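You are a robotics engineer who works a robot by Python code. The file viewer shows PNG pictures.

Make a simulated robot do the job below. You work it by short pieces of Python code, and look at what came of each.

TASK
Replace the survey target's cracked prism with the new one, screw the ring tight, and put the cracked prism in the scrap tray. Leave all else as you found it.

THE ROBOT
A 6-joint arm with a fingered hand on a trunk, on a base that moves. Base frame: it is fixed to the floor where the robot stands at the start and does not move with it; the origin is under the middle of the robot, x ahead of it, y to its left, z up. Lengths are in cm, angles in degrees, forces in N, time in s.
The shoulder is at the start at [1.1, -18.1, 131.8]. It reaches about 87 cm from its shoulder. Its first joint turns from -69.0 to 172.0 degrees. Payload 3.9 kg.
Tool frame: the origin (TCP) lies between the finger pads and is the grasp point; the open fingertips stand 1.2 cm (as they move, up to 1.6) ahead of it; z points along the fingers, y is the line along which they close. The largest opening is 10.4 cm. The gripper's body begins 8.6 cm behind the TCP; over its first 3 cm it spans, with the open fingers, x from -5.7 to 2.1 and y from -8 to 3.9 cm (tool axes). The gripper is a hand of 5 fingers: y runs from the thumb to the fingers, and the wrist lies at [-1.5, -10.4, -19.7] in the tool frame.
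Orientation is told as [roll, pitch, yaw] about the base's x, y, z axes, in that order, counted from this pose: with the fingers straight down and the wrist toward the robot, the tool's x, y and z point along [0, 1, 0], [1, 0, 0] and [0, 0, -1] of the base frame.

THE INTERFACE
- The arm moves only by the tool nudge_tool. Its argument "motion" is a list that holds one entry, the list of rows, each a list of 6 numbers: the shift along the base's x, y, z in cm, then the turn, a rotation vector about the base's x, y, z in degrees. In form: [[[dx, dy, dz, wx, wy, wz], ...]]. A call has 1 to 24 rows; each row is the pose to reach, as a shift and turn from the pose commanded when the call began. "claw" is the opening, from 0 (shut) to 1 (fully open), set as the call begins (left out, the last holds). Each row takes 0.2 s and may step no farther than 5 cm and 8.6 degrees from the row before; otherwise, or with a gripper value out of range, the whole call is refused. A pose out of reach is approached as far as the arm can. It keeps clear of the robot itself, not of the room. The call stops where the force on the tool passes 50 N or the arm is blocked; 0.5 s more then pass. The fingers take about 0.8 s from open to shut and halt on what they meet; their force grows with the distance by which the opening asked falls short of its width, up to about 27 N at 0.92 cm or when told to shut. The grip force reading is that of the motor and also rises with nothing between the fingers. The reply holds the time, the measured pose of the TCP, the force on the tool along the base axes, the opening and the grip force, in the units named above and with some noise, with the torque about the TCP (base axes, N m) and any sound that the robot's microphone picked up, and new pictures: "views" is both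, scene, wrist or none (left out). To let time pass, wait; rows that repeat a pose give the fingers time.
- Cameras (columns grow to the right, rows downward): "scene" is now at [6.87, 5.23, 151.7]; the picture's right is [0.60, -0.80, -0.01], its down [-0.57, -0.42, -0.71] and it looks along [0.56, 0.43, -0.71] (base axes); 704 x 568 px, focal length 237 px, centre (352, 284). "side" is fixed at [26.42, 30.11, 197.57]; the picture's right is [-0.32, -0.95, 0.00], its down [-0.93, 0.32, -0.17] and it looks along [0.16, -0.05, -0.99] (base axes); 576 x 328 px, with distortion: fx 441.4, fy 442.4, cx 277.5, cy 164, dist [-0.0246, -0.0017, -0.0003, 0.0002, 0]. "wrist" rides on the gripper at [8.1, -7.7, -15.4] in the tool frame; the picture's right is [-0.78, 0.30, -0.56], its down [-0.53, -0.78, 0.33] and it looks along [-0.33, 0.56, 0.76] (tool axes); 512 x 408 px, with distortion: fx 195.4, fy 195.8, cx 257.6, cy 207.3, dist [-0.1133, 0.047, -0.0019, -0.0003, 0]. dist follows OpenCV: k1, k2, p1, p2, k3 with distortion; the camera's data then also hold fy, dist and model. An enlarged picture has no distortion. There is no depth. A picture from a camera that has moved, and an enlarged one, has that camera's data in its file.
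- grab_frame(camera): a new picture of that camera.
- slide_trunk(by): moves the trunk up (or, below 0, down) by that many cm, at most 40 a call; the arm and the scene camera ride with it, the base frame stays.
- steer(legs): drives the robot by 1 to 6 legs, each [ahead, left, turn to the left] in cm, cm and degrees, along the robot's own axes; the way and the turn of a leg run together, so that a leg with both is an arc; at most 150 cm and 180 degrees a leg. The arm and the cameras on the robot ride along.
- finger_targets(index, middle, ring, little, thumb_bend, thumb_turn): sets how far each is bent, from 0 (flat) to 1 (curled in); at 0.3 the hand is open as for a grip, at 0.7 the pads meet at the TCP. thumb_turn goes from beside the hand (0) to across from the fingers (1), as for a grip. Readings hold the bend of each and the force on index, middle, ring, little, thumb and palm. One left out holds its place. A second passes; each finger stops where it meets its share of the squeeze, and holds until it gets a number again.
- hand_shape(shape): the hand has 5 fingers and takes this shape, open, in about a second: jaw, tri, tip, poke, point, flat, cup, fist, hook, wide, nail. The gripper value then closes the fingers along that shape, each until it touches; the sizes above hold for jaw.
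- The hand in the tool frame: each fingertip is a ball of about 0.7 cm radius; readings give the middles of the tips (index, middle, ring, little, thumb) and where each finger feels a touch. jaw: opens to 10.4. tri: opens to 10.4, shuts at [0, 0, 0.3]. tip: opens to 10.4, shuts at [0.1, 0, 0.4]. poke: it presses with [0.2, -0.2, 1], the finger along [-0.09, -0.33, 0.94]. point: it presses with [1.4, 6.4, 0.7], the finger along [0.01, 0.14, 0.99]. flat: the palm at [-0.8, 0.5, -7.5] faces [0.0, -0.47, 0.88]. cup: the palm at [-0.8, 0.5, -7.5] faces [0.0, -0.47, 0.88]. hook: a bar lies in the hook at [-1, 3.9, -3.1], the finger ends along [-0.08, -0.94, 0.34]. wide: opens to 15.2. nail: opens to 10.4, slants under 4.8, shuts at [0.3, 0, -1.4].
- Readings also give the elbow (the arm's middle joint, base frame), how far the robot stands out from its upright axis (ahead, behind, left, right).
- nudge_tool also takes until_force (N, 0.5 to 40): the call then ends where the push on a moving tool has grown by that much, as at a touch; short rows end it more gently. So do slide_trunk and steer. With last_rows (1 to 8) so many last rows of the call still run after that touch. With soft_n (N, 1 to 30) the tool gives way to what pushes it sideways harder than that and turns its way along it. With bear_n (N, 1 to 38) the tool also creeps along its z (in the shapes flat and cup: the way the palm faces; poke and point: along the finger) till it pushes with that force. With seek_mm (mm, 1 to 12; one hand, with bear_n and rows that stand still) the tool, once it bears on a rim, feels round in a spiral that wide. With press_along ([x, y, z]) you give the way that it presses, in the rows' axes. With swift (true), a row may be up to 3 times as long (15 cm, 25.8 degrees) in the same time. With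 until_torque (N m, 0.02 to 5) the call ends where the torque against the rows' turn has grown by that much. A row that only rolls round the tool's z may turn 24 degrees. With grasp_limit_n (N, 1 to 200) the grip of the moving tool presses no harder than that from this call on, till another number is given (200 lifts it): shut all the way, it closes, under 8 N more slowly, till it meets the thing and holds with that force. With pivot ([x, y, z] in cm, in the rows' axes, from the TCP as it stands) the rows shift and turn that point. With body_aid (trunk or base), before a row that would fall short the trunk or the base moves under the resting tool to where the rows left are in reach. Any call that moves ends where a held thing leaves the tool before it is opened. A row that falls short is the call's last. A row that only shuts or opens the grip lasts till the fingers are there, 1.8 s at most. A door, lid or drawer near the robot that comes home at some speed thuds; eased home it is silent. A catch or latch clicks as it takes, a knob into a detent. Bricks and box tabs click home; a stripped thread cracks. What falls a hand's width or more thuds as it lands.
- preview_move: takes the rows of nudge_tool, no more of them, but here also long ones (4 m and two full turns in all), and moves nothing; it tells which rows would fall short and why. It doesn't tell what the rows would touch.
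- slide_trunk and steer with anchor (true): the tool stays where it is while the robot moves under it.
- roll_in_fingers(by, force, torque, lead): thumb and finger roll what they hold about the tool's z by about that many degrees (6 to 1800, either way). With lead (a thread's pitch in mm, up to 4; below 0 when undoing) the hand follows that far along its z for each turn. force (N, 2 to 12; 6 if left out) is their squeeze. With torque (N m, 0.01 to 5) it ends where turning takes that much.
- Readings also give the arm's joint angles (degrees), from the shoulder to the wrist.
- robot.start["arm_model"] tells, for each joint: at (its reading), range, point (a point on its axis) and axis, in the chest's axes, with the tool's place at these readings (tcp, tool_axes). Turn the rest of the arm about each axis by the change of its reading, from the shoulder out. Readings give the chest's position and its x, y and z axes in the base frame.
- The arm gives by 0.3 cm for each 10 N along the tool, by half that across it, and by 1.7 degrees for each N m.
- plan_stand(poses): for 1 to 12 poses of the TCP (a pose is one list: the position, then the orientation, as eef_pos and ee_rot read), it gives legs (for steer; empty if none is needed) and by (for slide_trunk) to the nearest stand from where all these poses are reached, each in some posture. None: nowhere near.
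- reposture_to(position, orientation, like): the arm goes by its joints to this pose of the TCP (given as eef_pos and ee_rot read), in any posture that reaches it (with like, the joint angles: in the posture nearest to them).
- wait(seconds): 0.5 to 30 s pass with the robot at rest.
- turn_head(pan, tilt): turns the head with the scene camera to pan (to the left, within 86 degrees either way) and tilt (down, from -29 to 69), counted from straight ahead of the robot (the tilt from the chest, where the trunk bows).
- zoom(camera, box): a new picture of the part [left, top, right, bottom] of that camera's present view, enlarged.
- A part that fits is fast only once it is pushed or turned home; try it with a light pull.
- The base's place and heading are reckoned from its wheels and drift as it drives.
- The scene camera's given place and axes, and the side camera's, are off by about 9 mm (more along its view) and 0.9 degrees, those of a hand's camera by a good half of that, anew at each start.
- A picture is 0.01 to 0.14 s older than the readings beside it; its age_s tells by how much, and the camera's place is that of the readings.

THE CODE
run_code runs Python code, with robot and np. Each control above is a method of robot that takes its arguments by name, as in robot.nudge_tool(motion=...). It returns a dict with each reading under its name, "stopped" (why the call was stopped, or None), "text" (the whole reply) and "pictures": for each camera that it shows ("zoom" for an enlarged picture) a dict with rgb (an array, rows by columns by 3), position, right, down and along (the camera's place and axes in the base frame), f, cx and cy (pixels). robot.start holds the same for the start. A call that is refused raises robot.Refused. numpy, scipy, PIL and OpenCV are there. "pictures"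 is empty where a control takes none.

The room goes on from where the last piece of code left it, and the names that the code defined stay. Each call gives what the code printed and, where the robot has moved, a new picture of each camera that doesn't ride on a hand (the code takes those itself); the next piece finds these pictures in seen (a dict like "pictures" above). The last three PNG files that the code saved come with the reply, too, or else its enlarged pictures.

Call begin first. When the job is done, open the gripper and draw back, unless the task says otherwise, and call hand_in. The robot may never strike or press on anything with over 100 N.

Request:
begin()

```text
The code runs in /workdir/runs/start0.
time: 0.0
eef_pos: [38.62, -22.83, 106.54]
ee_rot: [0.0, 0.1, 0.1]
force: [-0.3, 0.6, -0.6]
moment: [0.05, 0.03, -0.02]
finger_gap: 10.32
gripper_force: 0.0
shape: jaw
bend: [0.3, 0.3, 0.3, 0.3, 0.3, 0.97]
finger forces: [0.0, 0.0, 0.1, 0.0, 0.0, 0.0]
fingertips: [[0.61, 5.85, 0.29], [-1.06, 5.87, 0.39], [-2.87, 5.85, 0.04], [-4.33, 5.72, -1.92], [0.0, -5.95, 0.24]]
joint angles: [-35.8, 126.9, 0.0, 144.0, 19.2, -45.3, 114.3]
elbow: [15.15, -44.43, 145.74]
trunk travel left (down, up): [-42.0, 3.8]
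robot x, y, heading: [0.06, 0.02, 0.2]
stands out: [46.1, 32.0, 29.3, 53.1]
chest position: [-2.89, -0.47, 131.73]
chest axes: [[1.0, 0.0, -0.005], [0.0, 1.0, 0.0031], [0.005, -0.0031, 1.0]]
head pan, tilt: [36.9, 44.7]
at 0 s; pictures: scene, side
```

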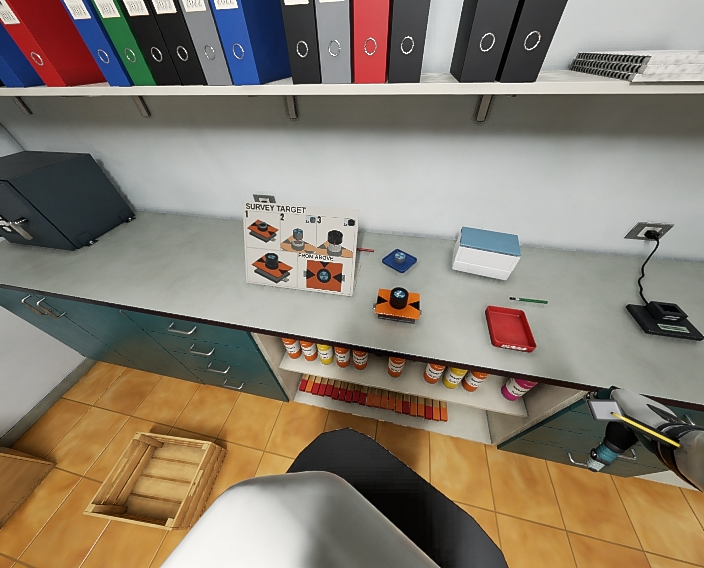

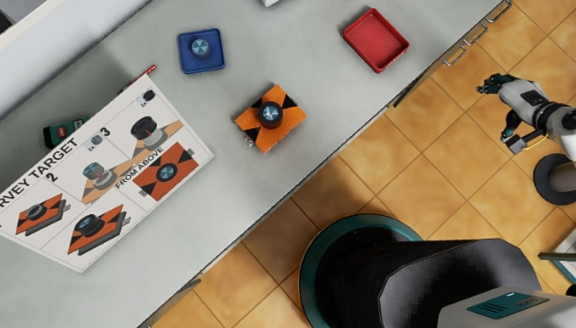

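```python
from PIL import Image
import cv2, json
print({k:v for k,v in robot.start.items() if k not in('pictures','text')})
def save(p,name):
    Image.fromarray(p['rgb']).save(name)
z=robot.zoom(camera='scene',box=[235,190,365,305]); save(z['pictures']['zoom'],'a.png')
z=robot.zoom(camera='scene',box=[360,240,440,330]); save(z['pictures']['zoom'],'b.png')
z=robot.zoom(camera='side',box=[160,10,330,170]); save(z['pictures']['zoom'],'c.png')
print({k:v for k,v in z['pictures']['zoom'].items() if k!='rgb'})
```

```text
{'stopped': None, 'time': 0.0, 'eef_pos': [38.62, -22.83, 106.54], 'ee_rot': [0.0, 0.1, 0.1], 'force': [-0.3, 0.6, -0.6], 'moment': [0.05, 0.03, -0.02], 'finger_gap': 10.32, 'gripper_force': 0.0, 'shape': 'jaw', 'bend': [0.3, 0.3, 0.3, 0.3, 0.3, 0.97], 'finger forces': [0.0, 0.0, 0.1, 0.0, 0.0, 0.0], 'fingertips': [[0.61, 5.85, 0.29], [-1.06, 5.87, 0.39], [-2.87, 5.85, 0.04], [-4.33, 5.72, -1.92], [0.0, -5.95, 0.24]], 'joint angles': [-35.8, 126.9, 0.0, 144.0, 19.2, -45.3, 114.3], 'elbow': [15.15, -44.43, 145.74], 'trunk travel left (down, up)': [-42.0, 3.8], 'robot x, y, heading': [0.06, 0.02, 0.2], 'stands out': [46.1, 32.0, 29.3, 53.1], 'chest position': [-2.89, -0.47, 131.73], 'chest axes': [[1.0, 0.0, -0.005], [0.0, 1.0, 0.0031], [0.005, -0.0031, 1.0]], 'head pan, tilt': [36.9, 44.7], 'arm_model': {'at': [-35.8, 126.92, 0.0, 143.96, 19.2, -45.31, 114.3], 'range': [[-66.0, 170.0], [-23.0, 147.0], [0.0, 0.0], [2.0, 144.0], [-164.0, 164.0], [-115.0, 115.0], [-172.0, 172.0]], 'point': [[3.95, -10.74, 0.14], [3.95, -17.71, 0.16], [7.43, -25.64, 5.03], [17.99, -44.13, 14.63], [22.44, -39.29, 6.9], [30.9, -23.45, -4.96], [34.23, -23.48, -9.33]], 'axis': [[0.0, -1.0, 0.0031], [-0.8113, 0.0019, 0.5847], [0.0, 0.0, 0.0], [0.4674, 0.6028, 0.6467], [0.1933, 0.6441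, -0.7401], [0.7252, 0.4143, 0.55], [0.6058, -0.0041, -0.7956]], 'slides': [False, False, False, False, False, False, False], 'tcp': [41.44, -22.05, -24.64], 'tool_axes': [[0.0, 1.0, -0.0051], [1.0, 0.0, 0.0049], [0.0049, -0.0051, -1.0]]}}
{'position': array([ 26.42,  30.11, 197.57]), 'right': array([-0.3206, -0.9472,  0.    ]), 'down': array([-0.9333,  0.3159, -0.1705]), 'along': array([ 0.1615, -0.0547, -0.9854]), 'f': 898.2, 'cx': 354.5, 'cy': 314.0, 'age_s': 0.039}
at 0 s; pictures: a.png, b.png, c.png
```

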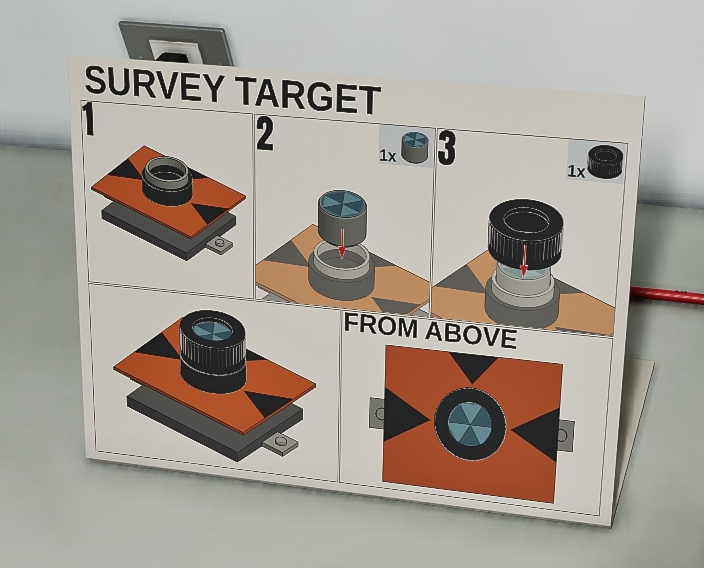

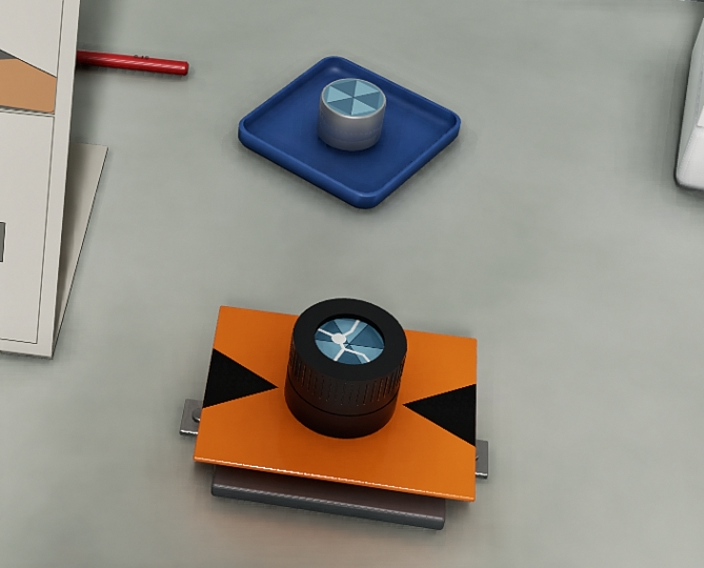

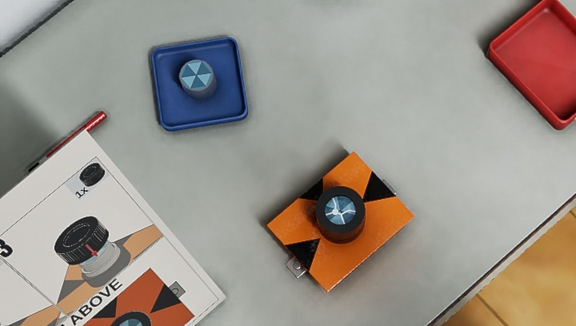

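```python
def ray(p,u,v):
    if 'dist' in p and p['dist'] is not None:
        K=np.array([[p['f'],0,p['cx']],[0,p.get('fy',p['f']),p['cy']],[0,0,1]])
        x,y=cv2.undistortPoints(np.array([[[u,v]]],float),K,np.array(p['dist'],float))[0,0]
    else:
        x=(u-p['cx'])/p['f'];y=(v-p['cy'])/p['f']
    d=np.array(p['along'])+x*np.array(p['right'])+y*np.array(p['down'])
    return np.array(p['position'],float),d/np.linalg.norm(d)
def tri(*rays):
    A=np.zeros((3,3));b=np.zeros(3)
    for o,d in rays:
        M=np.eye(3)-np.outer(d,d);A+=M;b+=M@o
    X=np.linalg.solve(A,b)
    return X,[round(float(np.linalg.norm(np.cross(X-o,d))),2) for o,d in rays]
def onz(p,u,v,z):
    o,d=ray(p,u,v);return o+d*(z-o[2])/d[2]
def proj(p,X):
    d=np.array(X,float)-p['position'];x=d@p['right']/(d@p['along']);y=d@p['down']/(d@p['along'])
    if 'dist' in p and p['dist'] is not None:
        k1,k2,p1,p2,k3=p['dist'];r2=x*x+y*y;s=1+k1*r2+k2*r2*r2+k3*r2**3
        x,y=x*s+2*p1*x*y+p2*(r2+2*x*x),y*s+p1*(r2+2*y*y)+2*p2*x*y
    return np.array([p['cx']+p['f']*x,p['cy']+p.get('fy',p['f'])*y])
def Z(cam,box,name):
    p=robot.zoom(camera=cam,box=[float(b) for b in box])['pictures']['zoom'];save(p,name);return p
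np.set_printoptions(precision=2,suppress=True)
s1=Z('scene',[365,275,435,332],'a.png')
s2=Z('side',[222,75,322,160],'b.png')
s3=Z('scene',[380,235,560,380],'c.png')
for p in(s1,s2,s3):print(p['rgb'].shape,{k:v for k,v in p.items() if k!='rgb'})
```

```text
(568, 704, 3) {'position': array([  6.87,   5.23, 151.7 ]), 'right': array([ 0.6 , -0.8 , -0.01]), 'down': array([-0.57, -0.42, -0.71]), 'along': array([ 0.56,  0.43, -0.71]), 'f': 2361.9, 'cx': -126.3, 'cy': 89.7, 'age_s': 0.016}
(326, 576, 3) {'position': array([ 26.42,  30.11, 197.57]), 'right': array([-0.32, -0.95,  0.  ]), 'down': array([-0.93,  0.32, -0.17]), 'along': array([ 0.16, -0.05, -0.99]), 'f': 1697.3, 'cx': 309.0, 'cy': 341.7, 'age_s': 0.039}
(568, 704, 3) {'position': array([  6.87,   5.23, 151.7 ]), 'right': array([ 0.6 , -0.8 , -0.01]), 'down': array([-0.57, -0.42, -0.71]), 'along': array([ 0.56,  0.43, -0.71]), 'f': 927.0, 'cx': -109.5, 'cy': 192.1, 'age_s': 0.016}
at 0 s; pictures: a.png, b.png, c.png
```

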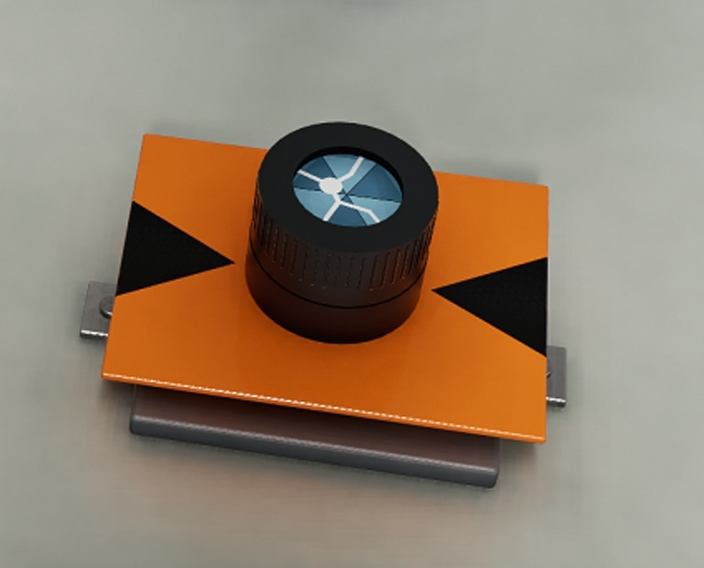

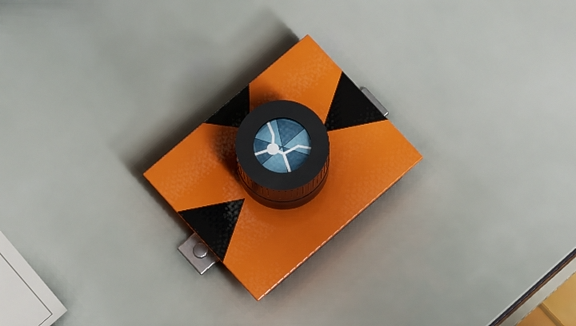

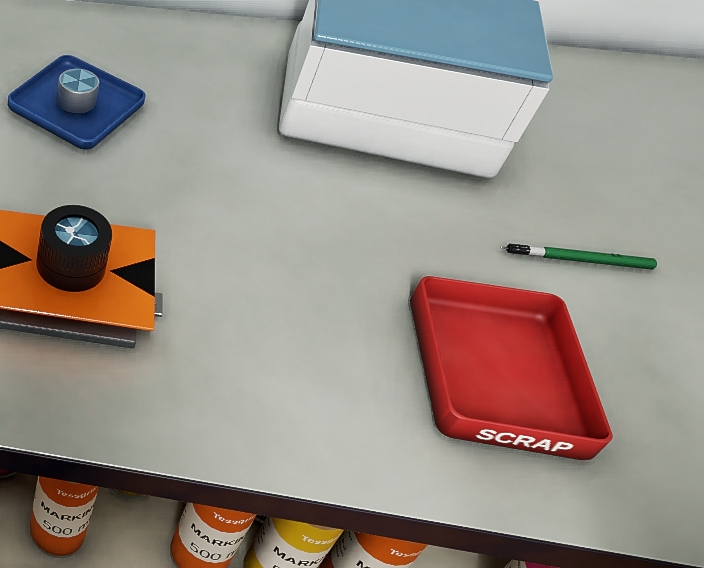

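```python
pairs={'ringtop':((348,187),(282,143)),'plateFL':((144,134),(143,174)),'plateFR':((549,186),(308,35)),'plateNR':((546,438),(423,157)),'plateNL':((103,376),(258,299)),'bolt':((108,305),(201,250))}
for k,(a,b) in pairs.items(): print(k,tri(ray(s1,*a),ray(s2,*b)))
s4=Z('scene',[378,243,422,278],'a.png')
s5=Z('side',[165,20,245,80],'b.png')
s6=Z('side',[320,0,440,90],'c.png')
```

```text
ringtop (array([54.15, 22.71, 99.51]), [0.47, 0.47])
plateFL (array([56.45, 31.1 , 94.71]), [0.36, 0.36])
plateFR (array([61.28, 18.72, 95.94]), [0.53, 0.53])
plateNR (array([51.48, 14.45, 96.47]), [0.35, 0.35])
plateNL (array([46.67, 26.65, 94.96]), [0.15, 0.15])
bolt (array([51.31, 29.09, 92.15]), [0.3, 0.3])
at 0 s; pictures: a.png, b.png, c.png
```

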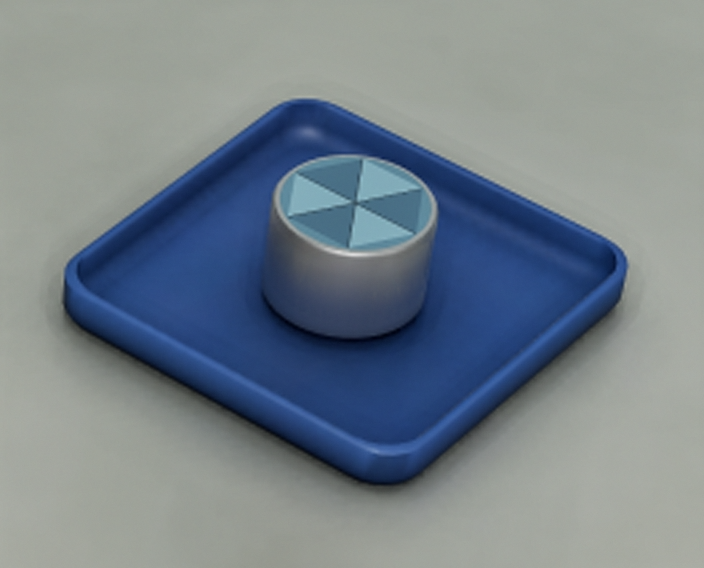

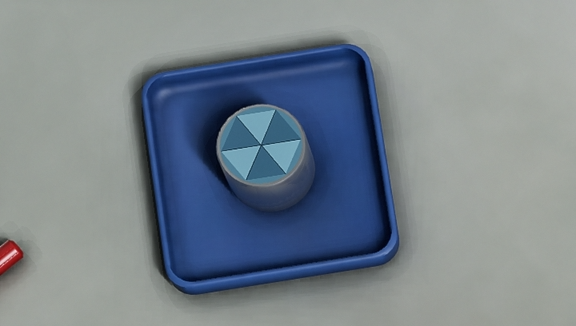

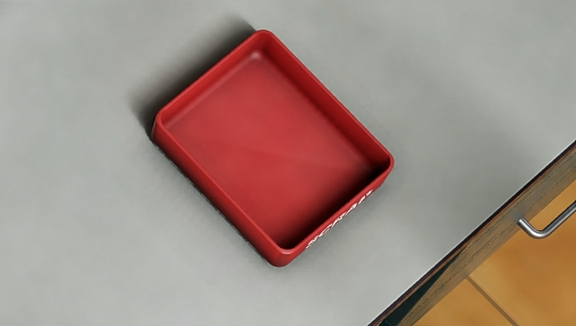

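```python
print('new',tri(ray(s4,355,203),ray(s5,261,145)))
for a,b in [((426,279),(157,118)),((561,294),(263,31)),((610,437),(392,160)),((451,419),(283,254))]: print('scrap',tri(ray(s3,*a),ray(s6,*b)))
sc=robot.start['pictures']['scene'];sd=robot.start['pictures']['side']
print({k:v for k,v in sd.items() if k!='rgb'})
for uv in [(0,283),(250,327),(450,362),(704,403)]: print('edge',onz(sc,*uv,91.5))
for uv in [(200,272),(385,107),(500,0)]: print('edge side',onz(sd,*uv,91.5))
for uv in [(243,203),(360,210),(353,296),(247,283)]: print('card',onz(sc,*uv,91.5))
# sizes
for nm,p,a,b,z in [('ring',s2,(236,143),(329,143),99.5),('ringhole',s2,(253,145),(311,145),99.5),('prism',s5,(217,145),(306,145),94)]:
    print(nm,np.linalg.norm(onz(p,*a,z)-onz(p,*b,z)))
for yaw in (-60,-30,0,30,60,90,120):
    print(yaw,robot.plan_stand(poses=[[54,22.7,99,0,0,yaw],[54,22.7,112,0,0,yaw],[75,32,94,0,0,yaw],[66,-8,96,0,0,yaw]])['text'])
```

```text
new (array([76.96, 33.85, 94.57]), [0.82, 0.82])
scrap (array([68.36, -0.62, 96.69]), [0.8, 0.8])
scrap (array([71.44, -9.02, 97.98]), [0.93, 0.93])
scrap (array([ 59.96, -13.75,  98.21]), [0.92, 0.92])
scrap (array([56.59, -5.3 , 96.63]), [0.76, 0.76])
{'position': array([ 26.42,  30.11, 197.57]), 'right': array([-0.32, -0.95,  0.  ]), 'down': array([-0.93,  0.32, -0.17]), 'along': array([ 0.16, -0.05, -0.99]), 'f': 441.4, 'cx': 277.5, 'cy': 164.0, 'fy': 442.4, 'dist': array([-0.02, -0.  , -0.  ,  0.  ,  0.  ]), 'model': 'radial', 'age_s': 0.039}
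edge [-21.39 145.53  91.5 ]
edge [21.56 55.67 91.5 ]
edge [46.94  2.68 91.5 ]
edge [ 72.87 -49.33  91.5 ]
edge side [25.34 49.66 91.5 ]
edge side [48.85 -5.84 91.5 ]
edge side [ 66.42 -45.27  91.5 ]
card [ 69.77 128.15  91.5 ]
card [101.5   71.55  91.5 ]
card [50.57 38.07 91.5 ]
card [32.7  72.74 91.5 ]
ring 5.565821210638827
ringhole 3.4704351191691196
prism 4.10992210985
-60 legs: None
by: None
-30 legs: [[0.0, 37.5, 0.0], [0.0, 0.0, 30.0]]
by: 0.0
0 legs: [[-7.5, 30.0, 0.0], [0.0, 0.0, 30.0]]
by: -30.0
30 legs: [[0.0, 30.0, 0.0], [0.0, 0.0, 30.0]]
by: 0.0
60 legs: [[0.0, 22.5, 0.0], [0.0, 0.0, 30.0]]
by: -30.0
90 legs: None
by: None
120 legs: None
by: None
at 0 s; pictures: scene, side
```

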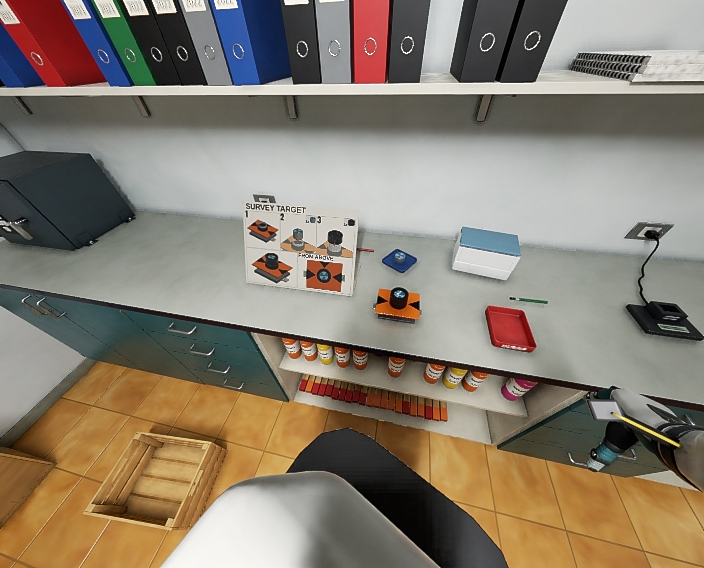

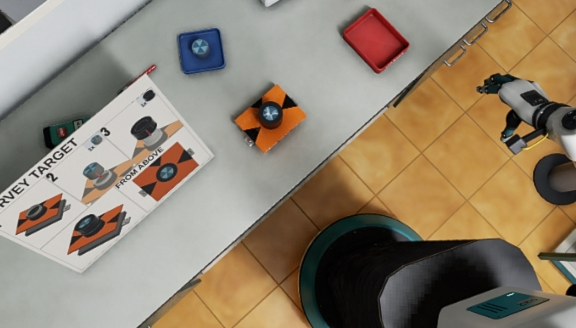

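```python
from scipy.spatial.transform import Rotation as Rot
from scipy.optimize import least_squares
am=robot.start['arm_model']
AT=np.array(am['at']);PT=np.array(am['point']);AX=np.array(am['axis']);RG=np.array(am['range'])
R0=np.array([[0,1,0],[1,0,0],[0,0,-1]],float).T
def Rof(rpy): return Rot.from_euler('xyz',rpy,degrees=True).as_matrix()@R0
def fk(q):
    R=np.eye(3);t=np.zeros(3);pts=[]
    for i in range(7):
        pts.append(R@PT[i]+t)
        if i==2: continue
        Ri=Rot.from_rotvec(AX[i]/np.linalg.norm(AX[i])*np.radians(q[i]-AT[i])).as_matrix()
        t=R@(PT[i]-Ri@PT[i])+t;R=R@Ri
    return R@np.array(am['tcp'])+t,R@np.array(am['tool_axes']).T,np.array(pts)
idx=[0,1,3,4,5,6]
def ik(p,R,q0):
    def f(x):
        q=np.zeros(7);q[idx]=x;pp,RR,_=fk(q)
        return np.r_[pp-p,20*Rot.from_matrix(RR@R.T).as_rotvec()]
    x0=np.clip(np.array(q0,float)[idx],RG[idx,0]+.01,RG[idx,1]-.01)
    s=least_squares(f,x0,bounds=(RG[idx,0],RG[idx,1]),max_nfev=60)
    q=np.zeros(7);q[idx]=s.x
    return q,np.linalg.norm(s.fun)
# chest frame: chest at (-2.9,-0.5,131.7) in robot frame
for uv in [(135,432),(227,443),(187,530),(85,513)]: print('crate',onz(sc,*uv,20))
for uv in [(0,88),(350,88),(704,88)]: print('shelf',ray(sc,*uv))
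for v0 in (10,18,26):
  for dz in (0,-10,-20):
    print('stand v',v0,'dz',dz)
    for nm,(u,v,z) in {'T':(58.7,-1.3,98),'N':(84,-0.4,93.5),'S':(55.6,-32.4,96)}.items():
        ok=[]
        for sgn in (1,-1):
            q=AT.copy()
            for yaw in range(0 if sgn>0 else -15,sgn*136,sgn*15):
                p=np.array([u+2.9-2,v-v0+0.5,z-131.7-dz])
                q1,e=ik(p,Rof([0,0,yaw]),q)
                if e<0.1: ok.append(yaw);q=q1
        print('  ',nm,sorted(ok))
```

```text
crate [-32.25 108.72  20.  ]
crate [-7.95 68.77 20.  ]
crate [-33.61  55.52  20.  ]
crate [-55.91  93.05  20.  ]
shelf (array([  6.87,   5.23, 151.7 ]), array([ 0.07,  1.  , -0.06]))
shelf (array([  6.87,   5.23, 151.7 ]), array([ 0.79,  0.6 , -0.09]))
shelf (array([  6.87,   5.23, 151.7 ]), array([ 0.98, -0.21, -0.06]))
stand v 10 dz 0
   T []
   N []
   S [-45, -30, -15, 15]
stand v 10 dz -10
   T []
   N []
   S [-45, -30, -15, 0, 30, 45, 60]
stand v 10 dz -20
   T []
   N []
   S [-45, -30, -15, 0]
stand v 18 dz 0
   T []
   N []
   S [-45, -30, 0, 15, 30, 45]
stand v 18 dz -10
   T []
   N []
   S [-60, -45, -30, -15, 0, 15, 30, 45, 60]
stand v 18 dz -20
   T []
   N []
   S [-60, -45, -30, -15, 0]
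stand v 26 dz 0
   T []
   N []
   S [-105, -90, -75, -60, -45, -30, -15, 0, 15]
stand v 26 dz -10
   T []
   N []
   S [-105, -90, -75, -60, -45, -30, -15, 0, 15, 30]
stand v 26 dz -20
   T [30, 45]
   N []
   S [-75, -60, -45, -30, -15]
at 0 s; pictures: none, as the robot has not moved
```

```python
import time
def rotm(a,th):
    x,y,z=a;K=np.array([[0,-z,y],[z,0,-x],[-y,x,0]]);return np.eye(3)+np.sin(th)*K+(1-np.cos(th))*K@K
AXn=[a/np.linalg.norm(a) if np.linalg.norm(a)>0 else a for a in AX]
def fkj(q):
    R=np.eye(3);t=np.zeros(3);pts=[];axs=[]
    for i in idx:
        pts.append(R@PT[i]+t);axs.append(R@AXn[i])
        Ri=rotm(AXn[i],np.radians(q[i]-AT[i]))
        t=R@(PT[i]-Ri@PT[i])+t;R=R@Ri
    p=R@np.array(am['tcp'])+t;pts=np.array(pts);axs=np.array(axs)
    J=np.vstack([np.cross(axs,p-pts).T,20*axs.T])
    return p,R@np.array(am['tool_axes']).T,J,pts
def ik(p,R,q0,n=40):
    q=np.array(q0,float)
    for k in range(n):
        pp,RR,J,_=fkj(q)
        e=np.r_[p-pp,20*Rot.from_matrix(R@RR.T).as_rotvec()]
        if np.linalg.norm(e)<0.02:break
        dq=J.T@np.linalg.solve(J@J.T+1.0*np.eye(6),e)
        dq*=min(1,0.5/np.abs(dq).max())
        q[idx]=np.clip(q[idx]+np.degrees(dq),RG[idx,0],RG[idx,1])
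    return q,np.linalg.norm(e)
rng=np.random.default_rng(0)
def iks(p,R,n=12):
    out=[]
    for k in range(n):
        q0=AT if k==0 else rng.uniform(RG[:,0],RG[:,1])
        q,e=ik(p,R,q0)
        if e<0.1 and not any(np.abs(q-o).max()<3 for o in out): out.append(q)
    return out
t=time.time()
for v0,dz in ((18,0),(18,-15),(30,0),(30,-15)):
    print('stand v',v0,'dz',dz)
    for nm,(u,v,z) in {'T':(58.7,-1.3,98),'N':(84,-0.4,93.5)}.items():
        for yaw in (-30,0,30,60):
            p=np.array([u+2.9-2,v-v0+0.5,z-131.7-dz])
            print('  ',nm,yaw,[np.round(q[idx]).astype(int).tolist() for q in iks(p,Rof([0,0,yaw]))])
print(time.time()-t)
```

```text
stand v 18 dz 0
   T -30 [[29, -14, 87, -31, -84, 27]]
   T 0 [[28, -6, 94, -6, -85, 0]]
   T 30 [[31, 19, 81, -143, 81, 149]]
   T 60 [[38, 8, 82, 40, -99, -50], [39, 19, 64, -131, 89, 116]]
   N -30 []
   N 0 []
   N 30 []
   N 60 []
stand v 18 dz -15
   T -30 [[45, -15, 93, -33, -103, 20]]
   T 0 [[44, -7, 100, -7, -107, -1]]
   T 30 [[46, 3, 99, 22, -110, -17], [46, 21, 86, -142, 100, 157]]
   T 60 [[51, 9, 89, 44, -115, -38], [53, 20, 70, -130, 105, 127]]
   N -30 []
   N 0 []
   N 30 []
   N 60 []
stand v 30 dz 0
   T -30 [[29, 5, 89, -12, -85, 26]]
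   T 0 [[28, 14, 93, 14, -83, 1]]
   T 30 [[32, 21, 87, 39, -86, -27], [33, 33, 69, -128, 76, 139]]
   T 60 [[42, 23, 71, 53, -97, -58], [44, 30, 49, -122, 89, 102]]
   N -30 []
   N 0 []
   N 30 []
   N 60 []
stand v 30 dz -15
   T -30 [[44, 6, 95, -12, -105, 20]]
   T 0 [[43, 16, 99, 16, -105, 3]]
   T 30 [[-45, 141, 88, 16, 23, 102], [46, 24, 93, 42, -104, -18], [47, 35, 75, -128, 94, 147]]
   T 60 [[-53, 145, 72, 22, 51, 76], [54, 25, 78, 56, -112, -46], [56, 32, 56, -123, 104, 114]]
   N -30 []
   N 0 []
   N 30 []
   N 60 []
9.939708948135376
at 0 s; pictures: none, as the robot has not moved
```

```python
def Rz(a): return rotm([0,0,1],np.radians(a))
def tochest(P,R,stand):
    u0,v0,h,dz=stand
    Q=Rz(-h)
    p=Q@(np.array(P,float)-[u0,v0,0])-[-2.9,-0.5,131.7+dz]
    return p,Q@R
seeds={'low':np.array([30,15,0,90,10,-85,0.]),'high':np.array([-40,135,0,100,16,-20,105.]),'flip':np.array([35,30,0,80,-140,85,150.])}
def yawrange(P,stand,seed):
    best=None
    for y0 in (0,20,-20,40,60):
        q,e=ik(*tochest(P,Rof([0,0,y0]),stand),seed)
        if e<0.1: best=(y0,q);break
    if best is None: return None
    y0,q0=best;lim=[]
    for s in(-1,1):
        q=q0;y=y0
        while abs(y)<180:
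            q1,e=ik(*tochest(P,Rof([0,0,y+10*s]),stand),q,15)
            if e>0.1 or np.abs(q1-q).max()>40:break
            q=q1;y+=10*s
        lim.append(y)
    return lim,np.round(q0[idx]).astype(int).tolist()
t=time.time()
for stand in [(10,20,0,0),(10,30,0,0),(8,20,30,0),(8,30,30,0),(8,20,50,0),(8,10,50,0),(8,20,30,-10),(8,30,30,-10)]:
    print(stand)
    for nm,P in {'T':(58.7,-1.3,98),'N':(84,-0.4,93.5),'S':(55.6,-32.4,96)}.items():
        print('  ',nm,{k:yawrange(P,stand,s) for k,s in seeds.items() if k!='flip'})
print(time.time()-t)
```

```text
(10, 20, 0, 0)
   T {'low': ([-100, 80], [16, -4, 113, -3, -92, -1]), 'high': None}
   N {'low': None, 'high': None}
   S {'low': ([-160, 70], [1, 60, 94, 58, -56, 4]), 'high': ([10, 30], [-61, 113, 78, 27, 23, 71])}
(10, 30, 0, 0)
   T {'low': ([-100, 90], [13, 20, 112, 19, -88, 8]), 'high': ([-30, 0], [-56, 134, 107, -7, -19, 141])}
   N {'low': None, 'high': None}
   S {'low': ([-130, 30], [16, 59, 69, 68, -60, -21]), 'high': None}
(8, 20, 30, 0)
   T {'low': None, 'high': None}
   N {'low': ([-60, 40], [33, 33, 61, 18, -63, 16]), 'high': None}
   S {'low': None, 'high': None}
(8, 30, 30, 0)
   T {'low': None, 'high': None}
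   N {'low': ([-60, 30], [31, 44, 55, 32, -57, 8]), 'high': None}
   S {'low': None, 'high': None}
(8, 20, 50, 0)
   T {'low': None, 'high': None}
   N {'low': ([-90, -20], [-20, 73, 81, 36, -55, 81]), 'high': ([-90, -20], [-20, 72, 81, 36, -55, 80])}
   S {'low': None, 'high': None}
(8, 10, 50, 0)
   T {'low': None, 'high': None}
   N {'low': ([-90, 80], [-1, 58, 82, 30, -60, 52]), 'high': ([-30, 20], [-60, 108, 83, 34, -21, 116])}
   S {'low': None, 'high': None}
(8, 20, 30, -10)
   T {'low': None, 'high': None}
   N {'low': ([-80, 60], [38, 37, 72, 20, -77, 17]), 'high': ([-40, 10], [-58, 132, 80, 73, -12, 84])}
   S {'low': None, 'high': None}
(8, 30, 30, -10)
   T {'low': None, 'high': None}
   N {'low': ([-80, 40], [34, 49, 66, 34, -71, 12]), 'high': ([-50, 0], [-57, 127, 72, 111, -11, 39])}
   S {'low': None, 'high': None}
5.525923013687134
at 0 s; pictures: none, as the robot has not moved
```

```python
def allranges(P,stand):
    out=[]
    for y0 in (0,):
        for q0 in iks(*tochest(P,Rof([0,0,y0]),stand),n=14):
            lim=[]
            for s in(-1,1):
                q=q0;y=y0
                while abs(y)<180:
                    q1,e=ik(*tochest(P,Rof([0,0,y+5*s]),stand),q,15)
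                    if e>0.1 or np.abs(q1-q).max()>25:break
                    q=q1;y+=5*s
                lim.append(y)
            out.append((lim,np.round(q0[idx]).astype(int).tolist()))
    return out
t=time.time()
for stand in [(10,15,20,0),(10,10,25,0),(8,10,30,0),(8,5,30,0),(8,10,30,-10),(8,0,40,0),(10,15,20,-10)]:
    print(stand)
    for nm,P in {'T':(58.7,-1.3,98),'N':(84,-0.4,93.5),'S':(55.6,-32.4,96)}.items():
        print('  ',nm,allranges(P,stand))
print(time.time()-t)
z=Z('side',[270,180,470,328],'a.png')
```

```text
(10, 15, 20, 0)
   T [([-35, 60], [-52, 120, 130, 11, -49, 128]), ([-70, 120], [0, 20, 128, 4, -93, 28]), ([-20, 30], [0, 56, 120, -146, 79, -135])]
   N [([-60, 50], [43, 15, 56, 3, -63, 13])]
   S []
(10, 10, 25, 0)
   T [([-25, 70], [-53, 125, 132, 13, -54, 137]), ([-15, 35], [0, 52, 124, -151, 86, -131]), ([-65, 125], [0, 13, 129, -4, -96, 27])]
   N [([-60, 60], [39, 15, 61, 1, -66, 19]), ([0, 0], [40, 29, 57, -164, 63, -170])]
   S []
(8, 10, 30, 0)
   T [([-40, 35], [-49, 112, 132, 16, -57, 125]), ([-55, 35], [-5, 27, 130, 4, -94, 41]), ([-25, 45], [-5, 65, 122, -146, 79, -121])]
   N [([0, 0], [39, 35, 53, -160, 61, -169]), ([-60, 55], [39, 22, 59, 5, -65, 21])]
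   S []
(8, 5, 30, 0)
   T [([-20, 75], [-54, 132, 131, 17, -53, 145]), ([-60, 125], [4, 9, 125, -10, -97, 28]), ([-5, 40], [4, 46, 122, -157, 92, -132])]
   N [([-50, 55], [42, 16, 55, -2, -64, 23])]
   S []
(8, 10, 30, -10)
   T [([-45, 10], [-21, 95, 142, 37, -73, 96]), ([-20, 10], [6, 77, 125, -130, 86, -117]), ([0, 10], [6, 38, 138, 18, -111, 48])]
   N [([-5, 15], [-61, 145, 81, 69, -12, 101]), ([-10, 0], [-64, 143, 60, -36, 17, -158]), ([-70, 70], [44, 24, 69, 6, -79, 19]), ([-5, 0], [44, 38, 63, -159, 75, -168])]
   S []
(8, 0, 40, 0)
   T [([-25, 55], [-52, 124, 134, 21, -61, 143]), ([-10, 55], [0, 54, 125, -155, 94, -118]), ([-45, 55], [0, 14, 128, -10, -99, 39])]
   N [([-60, 70], [35, 24, 64, 1, -68, 32]), ([0, 10], [35, 37, 60, -164, 66, -156])]
   S []
(10, 15, 20, -10)
   T [([-35, 25], [-27, 110, 140, 36, -58, 102]), ([0, 25], [13, 25, 136, 13, -113, 31]), ([-20, 35], [12, 65, 124, -133, 90, -133])]
   N [([-70, 60], [47, 16, 66, 4, -78, 12])]
   S []
6.792127847671509
at 0 s; pictures: a.png
```

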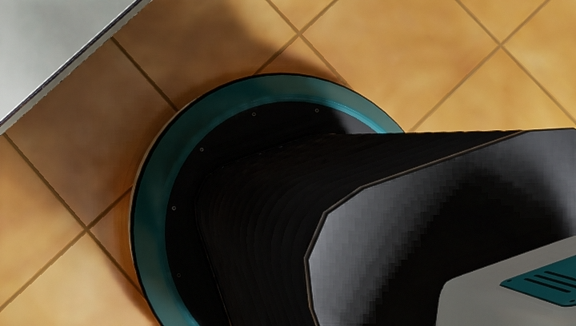

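```python
for stand in [(10,15,15,0),(10,15,20,0),(10,18,15,0)]:
    print(stand)
    for nm,P,yaws in [('S',(55.6,-32.4,96),(-60,-40,-20,0)),('N',(84,-0.4,93.5),(0,)),('Nup',(84,-0.4,105),(0,)),('Tup',(58.7,-1.3,112),(0,))]:
        for y in yaws:
            print('  ',nm,y,[np.round(q[idx]).astype(int).tolist() for q in iks(*tochest(P,Rof([0,0,y]),stand))])
for P,y in [((38,-28,112),-20),((38,-23,112),0),((42,-28,112),-10)]:
    print(P,[np.round(q[idx]).astype(int).tolist() for q in iks(*tochest(P,Rof([0,0,y]),(0,0,0,0)))])
```

```text
(10, 15, 15, 0)
   S -60 []
   S -40 []
   S -20 []
   S 0 []
   N 0 [[48, 9, 47, 0, -60, 11]]
   Nup 0 [[53, 10, 60, 0, -77, 9]]
   Tup 0 [[-25, 129, 138, 42, -45, 110], [26, 49, 123, -139, 105, -145]]
(10, 15, 20, 0)
   S -60 []
   S -40 []
   S -20 []
   S 0 []
   N 0 [[43, 15, 56, 3, -63, 13]]
   Nup 0 [[49, 16, 67, 4, -80, 12]]
   Tup 0 [[-18, 109, 142, 45, -61, 95], [19, 65, 124, -129, 96, -134], [-19, 136, 122, -109, 35, -93]]
(10, 18, 15, 0)
   S -60 []
   S -40 []
   S -20 []
   S 0 []
   N 0 [[48, 12, 48, 3, -60, 8]]
   Nup 0 [[53, 13, 61, 4, -77, 8]]
   Tup 0 [[-21, 116, 138, 45, -51, 96], [22, 59, 121, -131, 97, -142]]
(38, -28, 112) [[22, 57, 132, -134, 107, -131]]
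(38, -23, 112) [[23, 50, 132, -130, 103, -148]]
(42, -28, 112) [[-23, 124, 140, 41, -45, 102], [25, 52, 123, -134, 101, -147]]
at 0 s; pictures: none, as the robot has not moved
```

```python
def lowik(P,y,stand):
    p,R=tochest(P,Rof([0,0,y]),stand)
    for s in ([30,15,0,90,10,-85,0],[0,50,0,100,45,-70,30],[50,10,0,50,0,-60,10],[0,70,0,90,50,-50,60]):
        q,e=ik(p,R,np.array(s,float))
        if e<0.1 and q[5]<0 and abs(q[4])<100: return np.round(q[idx]).astype(int).tolist()
t=time.time()
for u0 in (11,):
 for v0 in (6,12,18):
  for h in (4,8,12):
    for dz in (0,-8):
        stand=(u0,v0,h,dz)
        S=[y for y in (-90,-60,-30,0,30) if lowik((55.6,-32.4,97),y,stand) and lowik((55.6,-32.4,106),y,stand)]
        N=lowik((84,-0.4,93),0,stand)
        T=[y for y in (-60,-30,0,30,60,90) if lowik((58.7,-1.3,98),y,stand) and lowik((58.7,-1.3,106),y,stand)]
        print(stand,'S',S,'N',N,'T',T)
print(time.time()-t)
```

```text
(11, 6, 4, 0) S [-30] N None T [30]
(11, 6, 4, -8) S [-60, -30] N [62, -12, 35, -15, -61, 15] T []
(11, 6, 8, 0) S [-60] N [57, -7, 29, -15, -50, 19] T [30]
(11, 6, 8, -8) S [-60] N [57, -8, 44, -13, -65, 15] T []
(11, 6, 12, 0) S [-60] N [52, -4, 39, -13, -56, 18] T [0, 30, 60]
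(11, 6, 12, -8) S [-90] N [54, -4, 51, -11, -69, 15] T []
(11, 12, 4, 0) S [-60] N [60, -6, 24, -10, -48, 12] T [0, 30]
(11, 12, 4, -8) S [-60] N [59, -6, 41, -9, -64, 9] T []
(11, 12, 8, 0) S [-60] N [54, -2, 36, -8, -54, 12] T [0, 30, 60]
(11, 12, 8, -8) S [] N [55, -2, 49, -7, -68, 10] T [30]
(11, 12, 12, 0) S [-90] N [49, 2, 45, -6, -58, 12] T [-60, -30, 0, 30, 60, 90]
(11, 12, 12, -8) S [-90] N [52, 2, 56, -5, -71, 11] T [30, 60]
(11, 18, 4, 0) S [-60] N [59, 0, 28, -3, -49, 5] T [-60, -30, 0, 30, 60]
(11, 18, 4, -8) S [-60] N [58, 0, 44, -3, -65, 4] T [-30, 30]
(11, 18, 8, 0) S [-90] N [53, 4, 39, -1, -55, 6] T [-60, -30, 0, 30, 60, 90]
(11, 18, 8, -8) S [-90] N [54, 4, 51, -1, -69, 5] T [0, 30, 60]
(11, 18, 12, 0) S [] N [48, 8, 47, 1, -59, 7] T [-60, -30, 0, 30, 60, 90]
(11, 18, 12, -8) S [] N [51, 9, 58, 2, -72, 7] T [0, 30, 60, 90]
12.500078678131104
at 0 s; pictures: none, as the robot has not moved
```

```python
def show(r,keys=('stopped','time','eef_pos','ee_rot','force','moment','finger_gap','gripper_force','finger forces','joint angles')):
    print({k:r.get(k) for k in keys})
for P,y in [((42,-30,108),-10),((42,-32,107),-15),((44,-32,108),-15)]:
    print(P,y,lowik(P,y,(0,0,0,0)))
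q=lowik((44,-32,108),-15,(0,0,0,0))
like=[q[0],q[1],0,q[2],q[3],q[4],q[5]]
try:
    r=robot.reposture_to(position=[44,-32,108],orientation=[0,0,-15],like=like)
    print(r['text'])
except robot.Refused as e: print('refused',e)
```

```text
(42, -30, 108) -10 [16, 22, 134, 16, -111, 22]
(42, -32, 107) -15 [13, 27, 132, 16, -108, 28]
(44, -32, 108) -15 [18, 23, 128, 14, -110, 24]
time: 1.8
eef_pos: [44.09, -32.11, 107.92]
ee_rot: [0.1, 0.0, -14.7]
force: [0.9, -0.2, 0.0]
moment: [-0.01, 0.0, 0.0]
finger_gap: 10.36
gripper_force: 0.1
shape: jaw
bend: [0.3, 0.3, 0.3, 0.3, 0.3, 0.97]
finger forces: [0.0, 0.0, 0.0, 0.1, 0.0, 0.1]
fingertips: [[0.61, 5.85, 0.29], [-1.06, 5.87, 0.39], [-2.87, 5.85, 0.04], [-4.33, 5.72, -1.92], [0.0, -5.95, 0.24]]
joint angles: [-30.6, 121.0, 0.0, 132.7, 35.6, -44.5, 104.8]
elbow: [12.27, -46.61, 144.76]
trunk travel left (down, up): [-42.0, 3.8]
robot x, y, heading: [0.06, 0.02, 0.2]
stands out: [51.3, 32.0, 29.3, 55.1]
chest position: [-2.89, -0.51, 131.73]
chest axes: [[1.0, 0.0, -0.005], [0.0, 1.0, 0.0034], [0.005, -0.0034, 1.0]]
head pan, tilt: [36.9, 44.7]
at 2 s; pictures: scene, side
```

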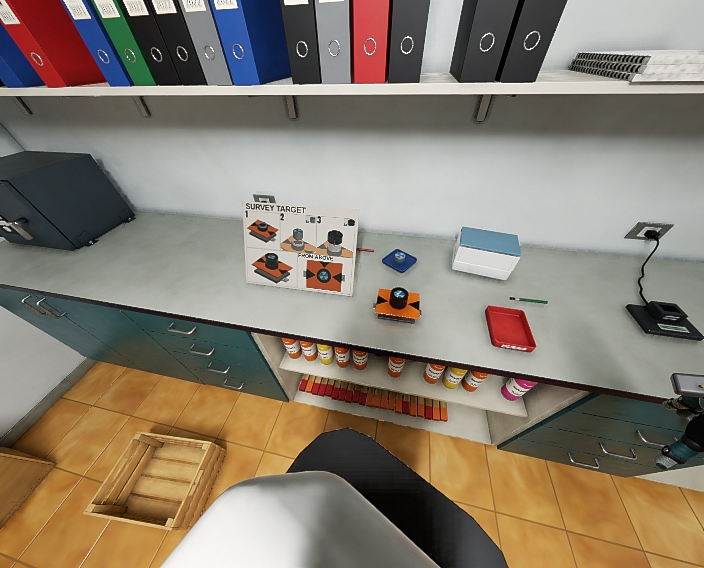

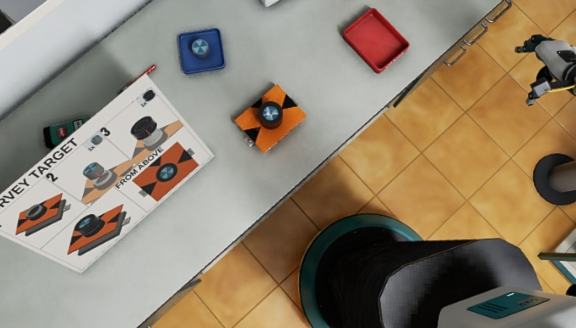

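```python
P=[50,-28,112];o=[0,-30,-5]
p,R=tochest(P,Rof(o),(0,0,0,0))
sol=iks(p,R,20);print([np.round(q).tolist() for q in sol])
q,e=ik(p,R,np.array([18,23,0,128,14,-90,24.]));print(q,e)
try:
    r=robot.reposture_to(position=P,orientation=o,like=[float(x) for x in q])
    print(r['text'])
except robot.Refused as e: print('refused',e)
```

```text
[[-41.0, 124.0, 0.0, 128.0, -15.0, -53.0, 138.0], [11.0, 14.0, 0.0, 131.0, 3.0, -76.0, 13.0], [11.0, 54.0, 0.0, 125.0, -153.0, 63.0, -143.0]]
[ 11.06  13.53   0.   131.5    3.2  -75.83  12.51] 0.00011378804271450986
time: 3.6
eef_pos: [50.03, -28.16, 112.08]
ee_rot: [-0.1, -29.9, -4.9]
force: [-0.2, 1.1, -0.3]
moment: [0.01, 0.0, -0.01]
finger_gap: 10.36
gripper_force: 0.0
shape: jaw
bend: [0.3, 0.3, 0.3, 0.3, 0.3, 0.97]
finger forces: [0.0, 0.0, 0.1, 0.0, 0.1, 0.0]
fingertips: [[0.61, 5.85, 0.29], [-1.06, 5.87, 0.39], [-2.87, 5.85, 0.04], [-4.33, 5.72, -1.92], [0.0, -5.95, 0.24]]
joint angles: [-40.5, 124.4, 0.0, 128.3, -14.5, -53.3, 137.1]
elbow: [15.54, -45.28, 144.01]
trunk travel left (down, up): [-42.0, 3.8]
robot x, y, heading: [0.06, 0.02, 0.2]
stands out: [56.3, 32.0, 29.3, 54.0]
chest position: [-2.86, -0.49, 131.73]
chest axes: [[1.0, 0.0, -0.0053], [0.0, 1.0, 0.0033], [0.0053, -0.0033, 1.0]]
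head pan, tilt: [36.9, 44.7]
at 4 s; pictures: scene, side
```

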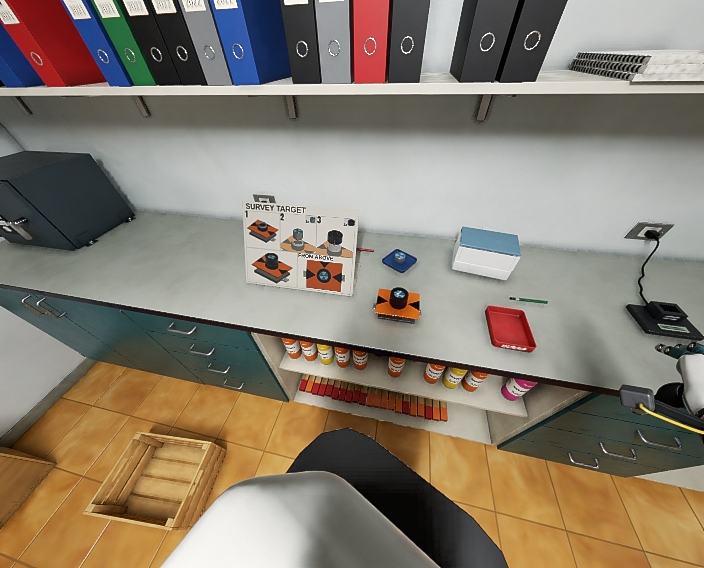

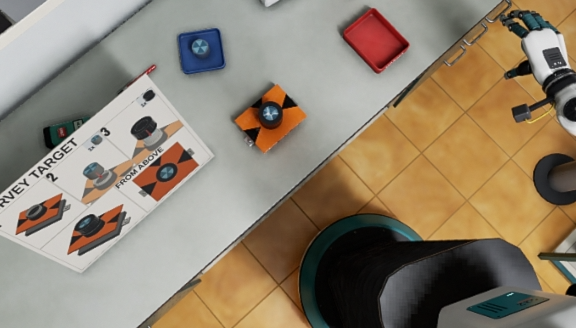

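```python
for P,o in [([44,-36,108],[0,-15,-15]),([44,-39,108],[0,-15,-15]),([44,-41,108],[0,-15,-15]),([46,-42,108],[0,-15,-15]),([46,-44,108],[0,-15,-15])]:
    p,R=tochest(P,Rof(o),(0,0,0,0))
    print(P,[np.round(q).astype(int).tolist() for q in iks(p,R,20)])
```

```text
[44, -36, 108] [[-29, 93, 0, 133, 13, -55, 92], [-2, 46, 0, 134, 17, -80, 43], [-2, 82, 0, 122, -139, 59, -122]]
[44, -39, 108] []
[44, -41, 108] []
[46, -42, 108] [[-11, 97, 0, 111, -133, 41, -119]]
[46, -44, 108] []
at 4 s; pictures: none, as the robot has not moved
```

```python
P,o=[44,-37,108],[0,-15,-15]
p,R=tochest(P,Rof(o),(0,0,0,0))
qh,e=ik(p,R,np.array([-29,93,0,133,13,-55,92.]));ql,e2=ik(p,R,np.array([-2,46,0,134,17,-80,43.]));print(qh,e,ql,e2)
try:
    r=robot.reposture_to(position=P,orientation=o,like=[float(x) for x in qh]);show(r)
    r=robot.reposture_to(position=[44,-36,108],orientation=o,like=[-2,46,0,134,17,-80,43]);show(r)
except robot.Refused as e: print('refused',e)
```

```text
[-25.55  87.33   0.   132.52  15.26 -56.07  85.39] 0.015874349101093296 [ -5.3   52.98   0.   133.22  18.87 -75.    48.8 ] 0.016792677248104543
{'stopped': None, 'time': 6.4, 'eef_pos': [43.9, -36.93, 108.05], 'ee_rot': [-0.1, -15.0, -15.2], 'force': [-0.7, -0.3, 0.3], 'moment': [0.01, -0.03, -0.01], 'finger_gap': 10.36, 'gripper_force': 0.1, 'finger forces': [0.0, 0.0, 0.0, 0.0, 0.0, 0.0], 'joint angles': [-25.0, 88.0, 0.0, 133.4, 15.4, -57.2, 86.0]}
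{'stopped': None, 'time': 8.6, 'eef_pos': [44.01, -36.08, 107.84], 'ee_rot': [0.0, -14.7, -15.1], 'force': [-0.2, 0.1, -0.5], 'moment': [-0.01, -0.01, -0.01], 'finger_gap': 10.36, 'gripper_force': 0.0, 'finger forces': [0.1, 0.0, 0.0, 0.1, 0.1, 0.0], 'joint angles': [-0.8, 44.4, 0.0, 134.2, 16.2, -81.4, 41.7]}
at 9 s; pictures: scene, side
```

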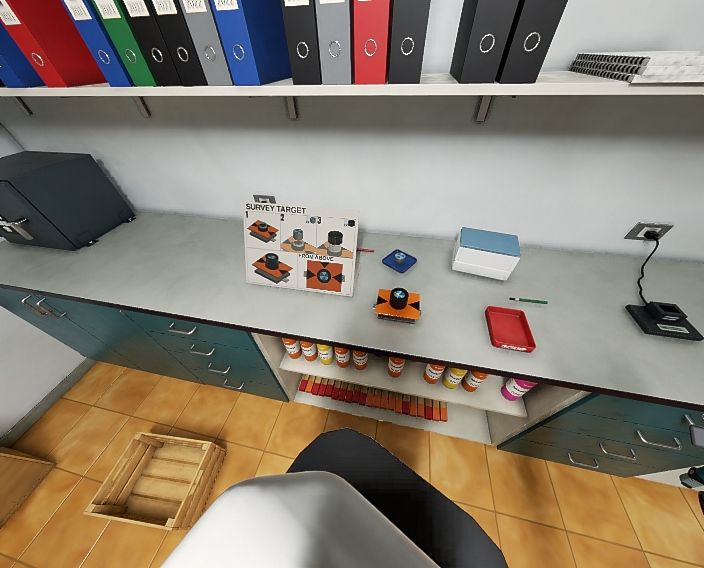

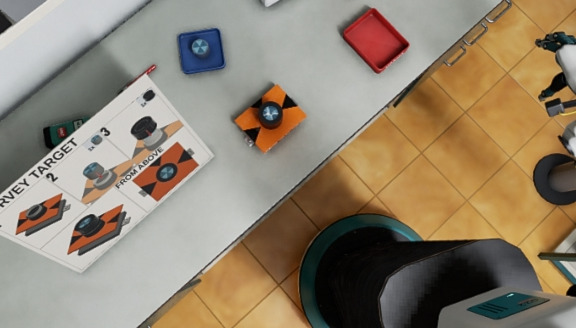

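```python
r=robot.steer(legs=[[2.6,18.7,0],[0,0,39]]);print(r['text'])
r=robot.turn_head(pan=-30,tilt=45)
```

```text
time: 11.8
eef_pos: [59.55, 18.99, 108.05]
ee_rot: [0.1, -14.8, 24.4]
force: [-1.6, 0.0, 0.2]
moment: [0.02, 0.02, 0.02]
finger_gap: 10.36
gripper_force: 0.1
shape: jaw
bend: [0.3, 0.3, 0.3, 0.3, 0.3, 0.97]
finger forces: [0.0, 0.1, 0.0, 0.0, 0.0, 0.0]
fingertips: [[0.61, 5.85, 0.29], [-1.06, 5.87, 0.39], [-2.87, 5.85, 0.04], [-4.33, 5.72, -1.92], [0.0, -5.95, 0.24]]
joint angles: [-0.8, 44.6, 0.0, 134.1, 16.4, -81.1, 41.9]
elbow: [31.75, -10.69, 108.17]
trunk travel left (down, up): [-42.1, 3.6]
robot x, y, heading: [2.55, 19.35, 39.1]
stands out: [50.9, 29.7, 28.4, 49.7]
chest position: [0.64, 16.59, 131.79]
chest axes: [[0.7722, 0.6354, -0.0049], [-0.6354, 0.7722, 0.0032], [0.0058, 0.0007, 1.0]]
head pan, tilt: [36.9, 44.7]
at 14 s; pictures: scene, side
```

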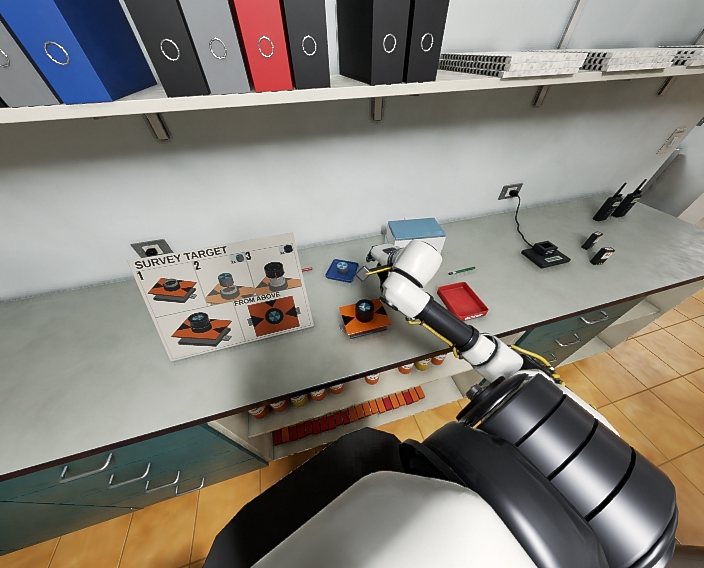

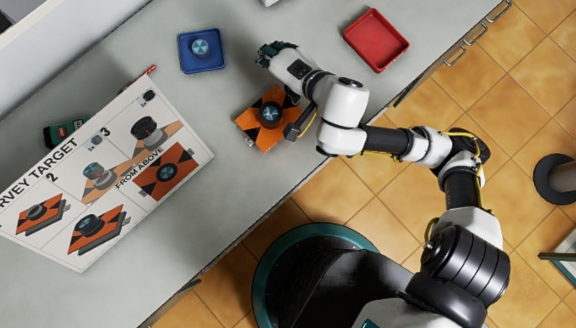

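```python
last={'r':r}
cmd={'p':np.array(r['eef_pos'],float),'R':Rof(r['ee_rot'])}
def sync(r):
    last['r']=r;cmd['p']=np.array(r['eef_pos'],float);cmd['R']=Rof(r['ee_rot'])
def rows_to(P,o,step=2.5,astep=6,hold=0):
    P=np.array(P,float);R=Rof(o) if o is not None else cmd['R']
    d=P-cmd['p'];w=np.degrees(Rot.from_matrix(R@cmd['R'].T).as_rotvec())
    n=max(1,int(np.ceil(np.linalg.norm(d)/step)),int(np.ceil(np.linalg.norm(w)/astep)))
    rows=[np.r_[d*k/n,w*k/n].tolist() for k in range(1,n+1)]
    return rows+[rows[-1]]*hold,P,R
def go(P,o=None,step=2.5,astep=6,hold=1,quiet=False,**kw):
    rows,P,R=rows_to(P,o,step,astep,hold)
    assert len(rows)<=24,len(rows)
    r=robot.nudge_tool(motion=[rows],**kw);last['r']=r
    if r['stopped'] or 'bear_n' in kw or 'soft_n' in kw: sync(r)
    else: cmd['p']=P;cmd['R']=R
    if not quiet or r['stopped']: show(r)
    return r
def prev(P,o=None):
    rows,_,_=rows_to(P,o,5,8);print(robot.preview_move(motion=[rows[:24]])['text'])
def W(name=None):
    p=robot.grab_frame(camera='wrist')['pictures']['wrist']
    if name: Image.fromarray(p['rgb']).resize((1024,816),Image.LANCZOS).save(name)
    return p
def Zat(cam,X,half,name,p=None):
    p=p or robot.grab_frame(camera=cam)['pictures'][cam]
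    u,v=proj(p,X);h,w=p['rgb'].shape[:2]
    hx=half*w/h
    return Z(cam,[max(0,u-hx),max(0,v-half),min(w,u+hx),min(h,v+half)],name)
w0=W('a.png')
T=np.array([54.15,22.71,99.5])
print(proj(w0,T))
w1=Zat('wrist',T,60,'b.png')
c1=Zat('scene',T-[0,0,3],30,'c.png')
```

```text
[160.81 275.79]
at 14 s; pictures: a.png, b.png, c.png
```

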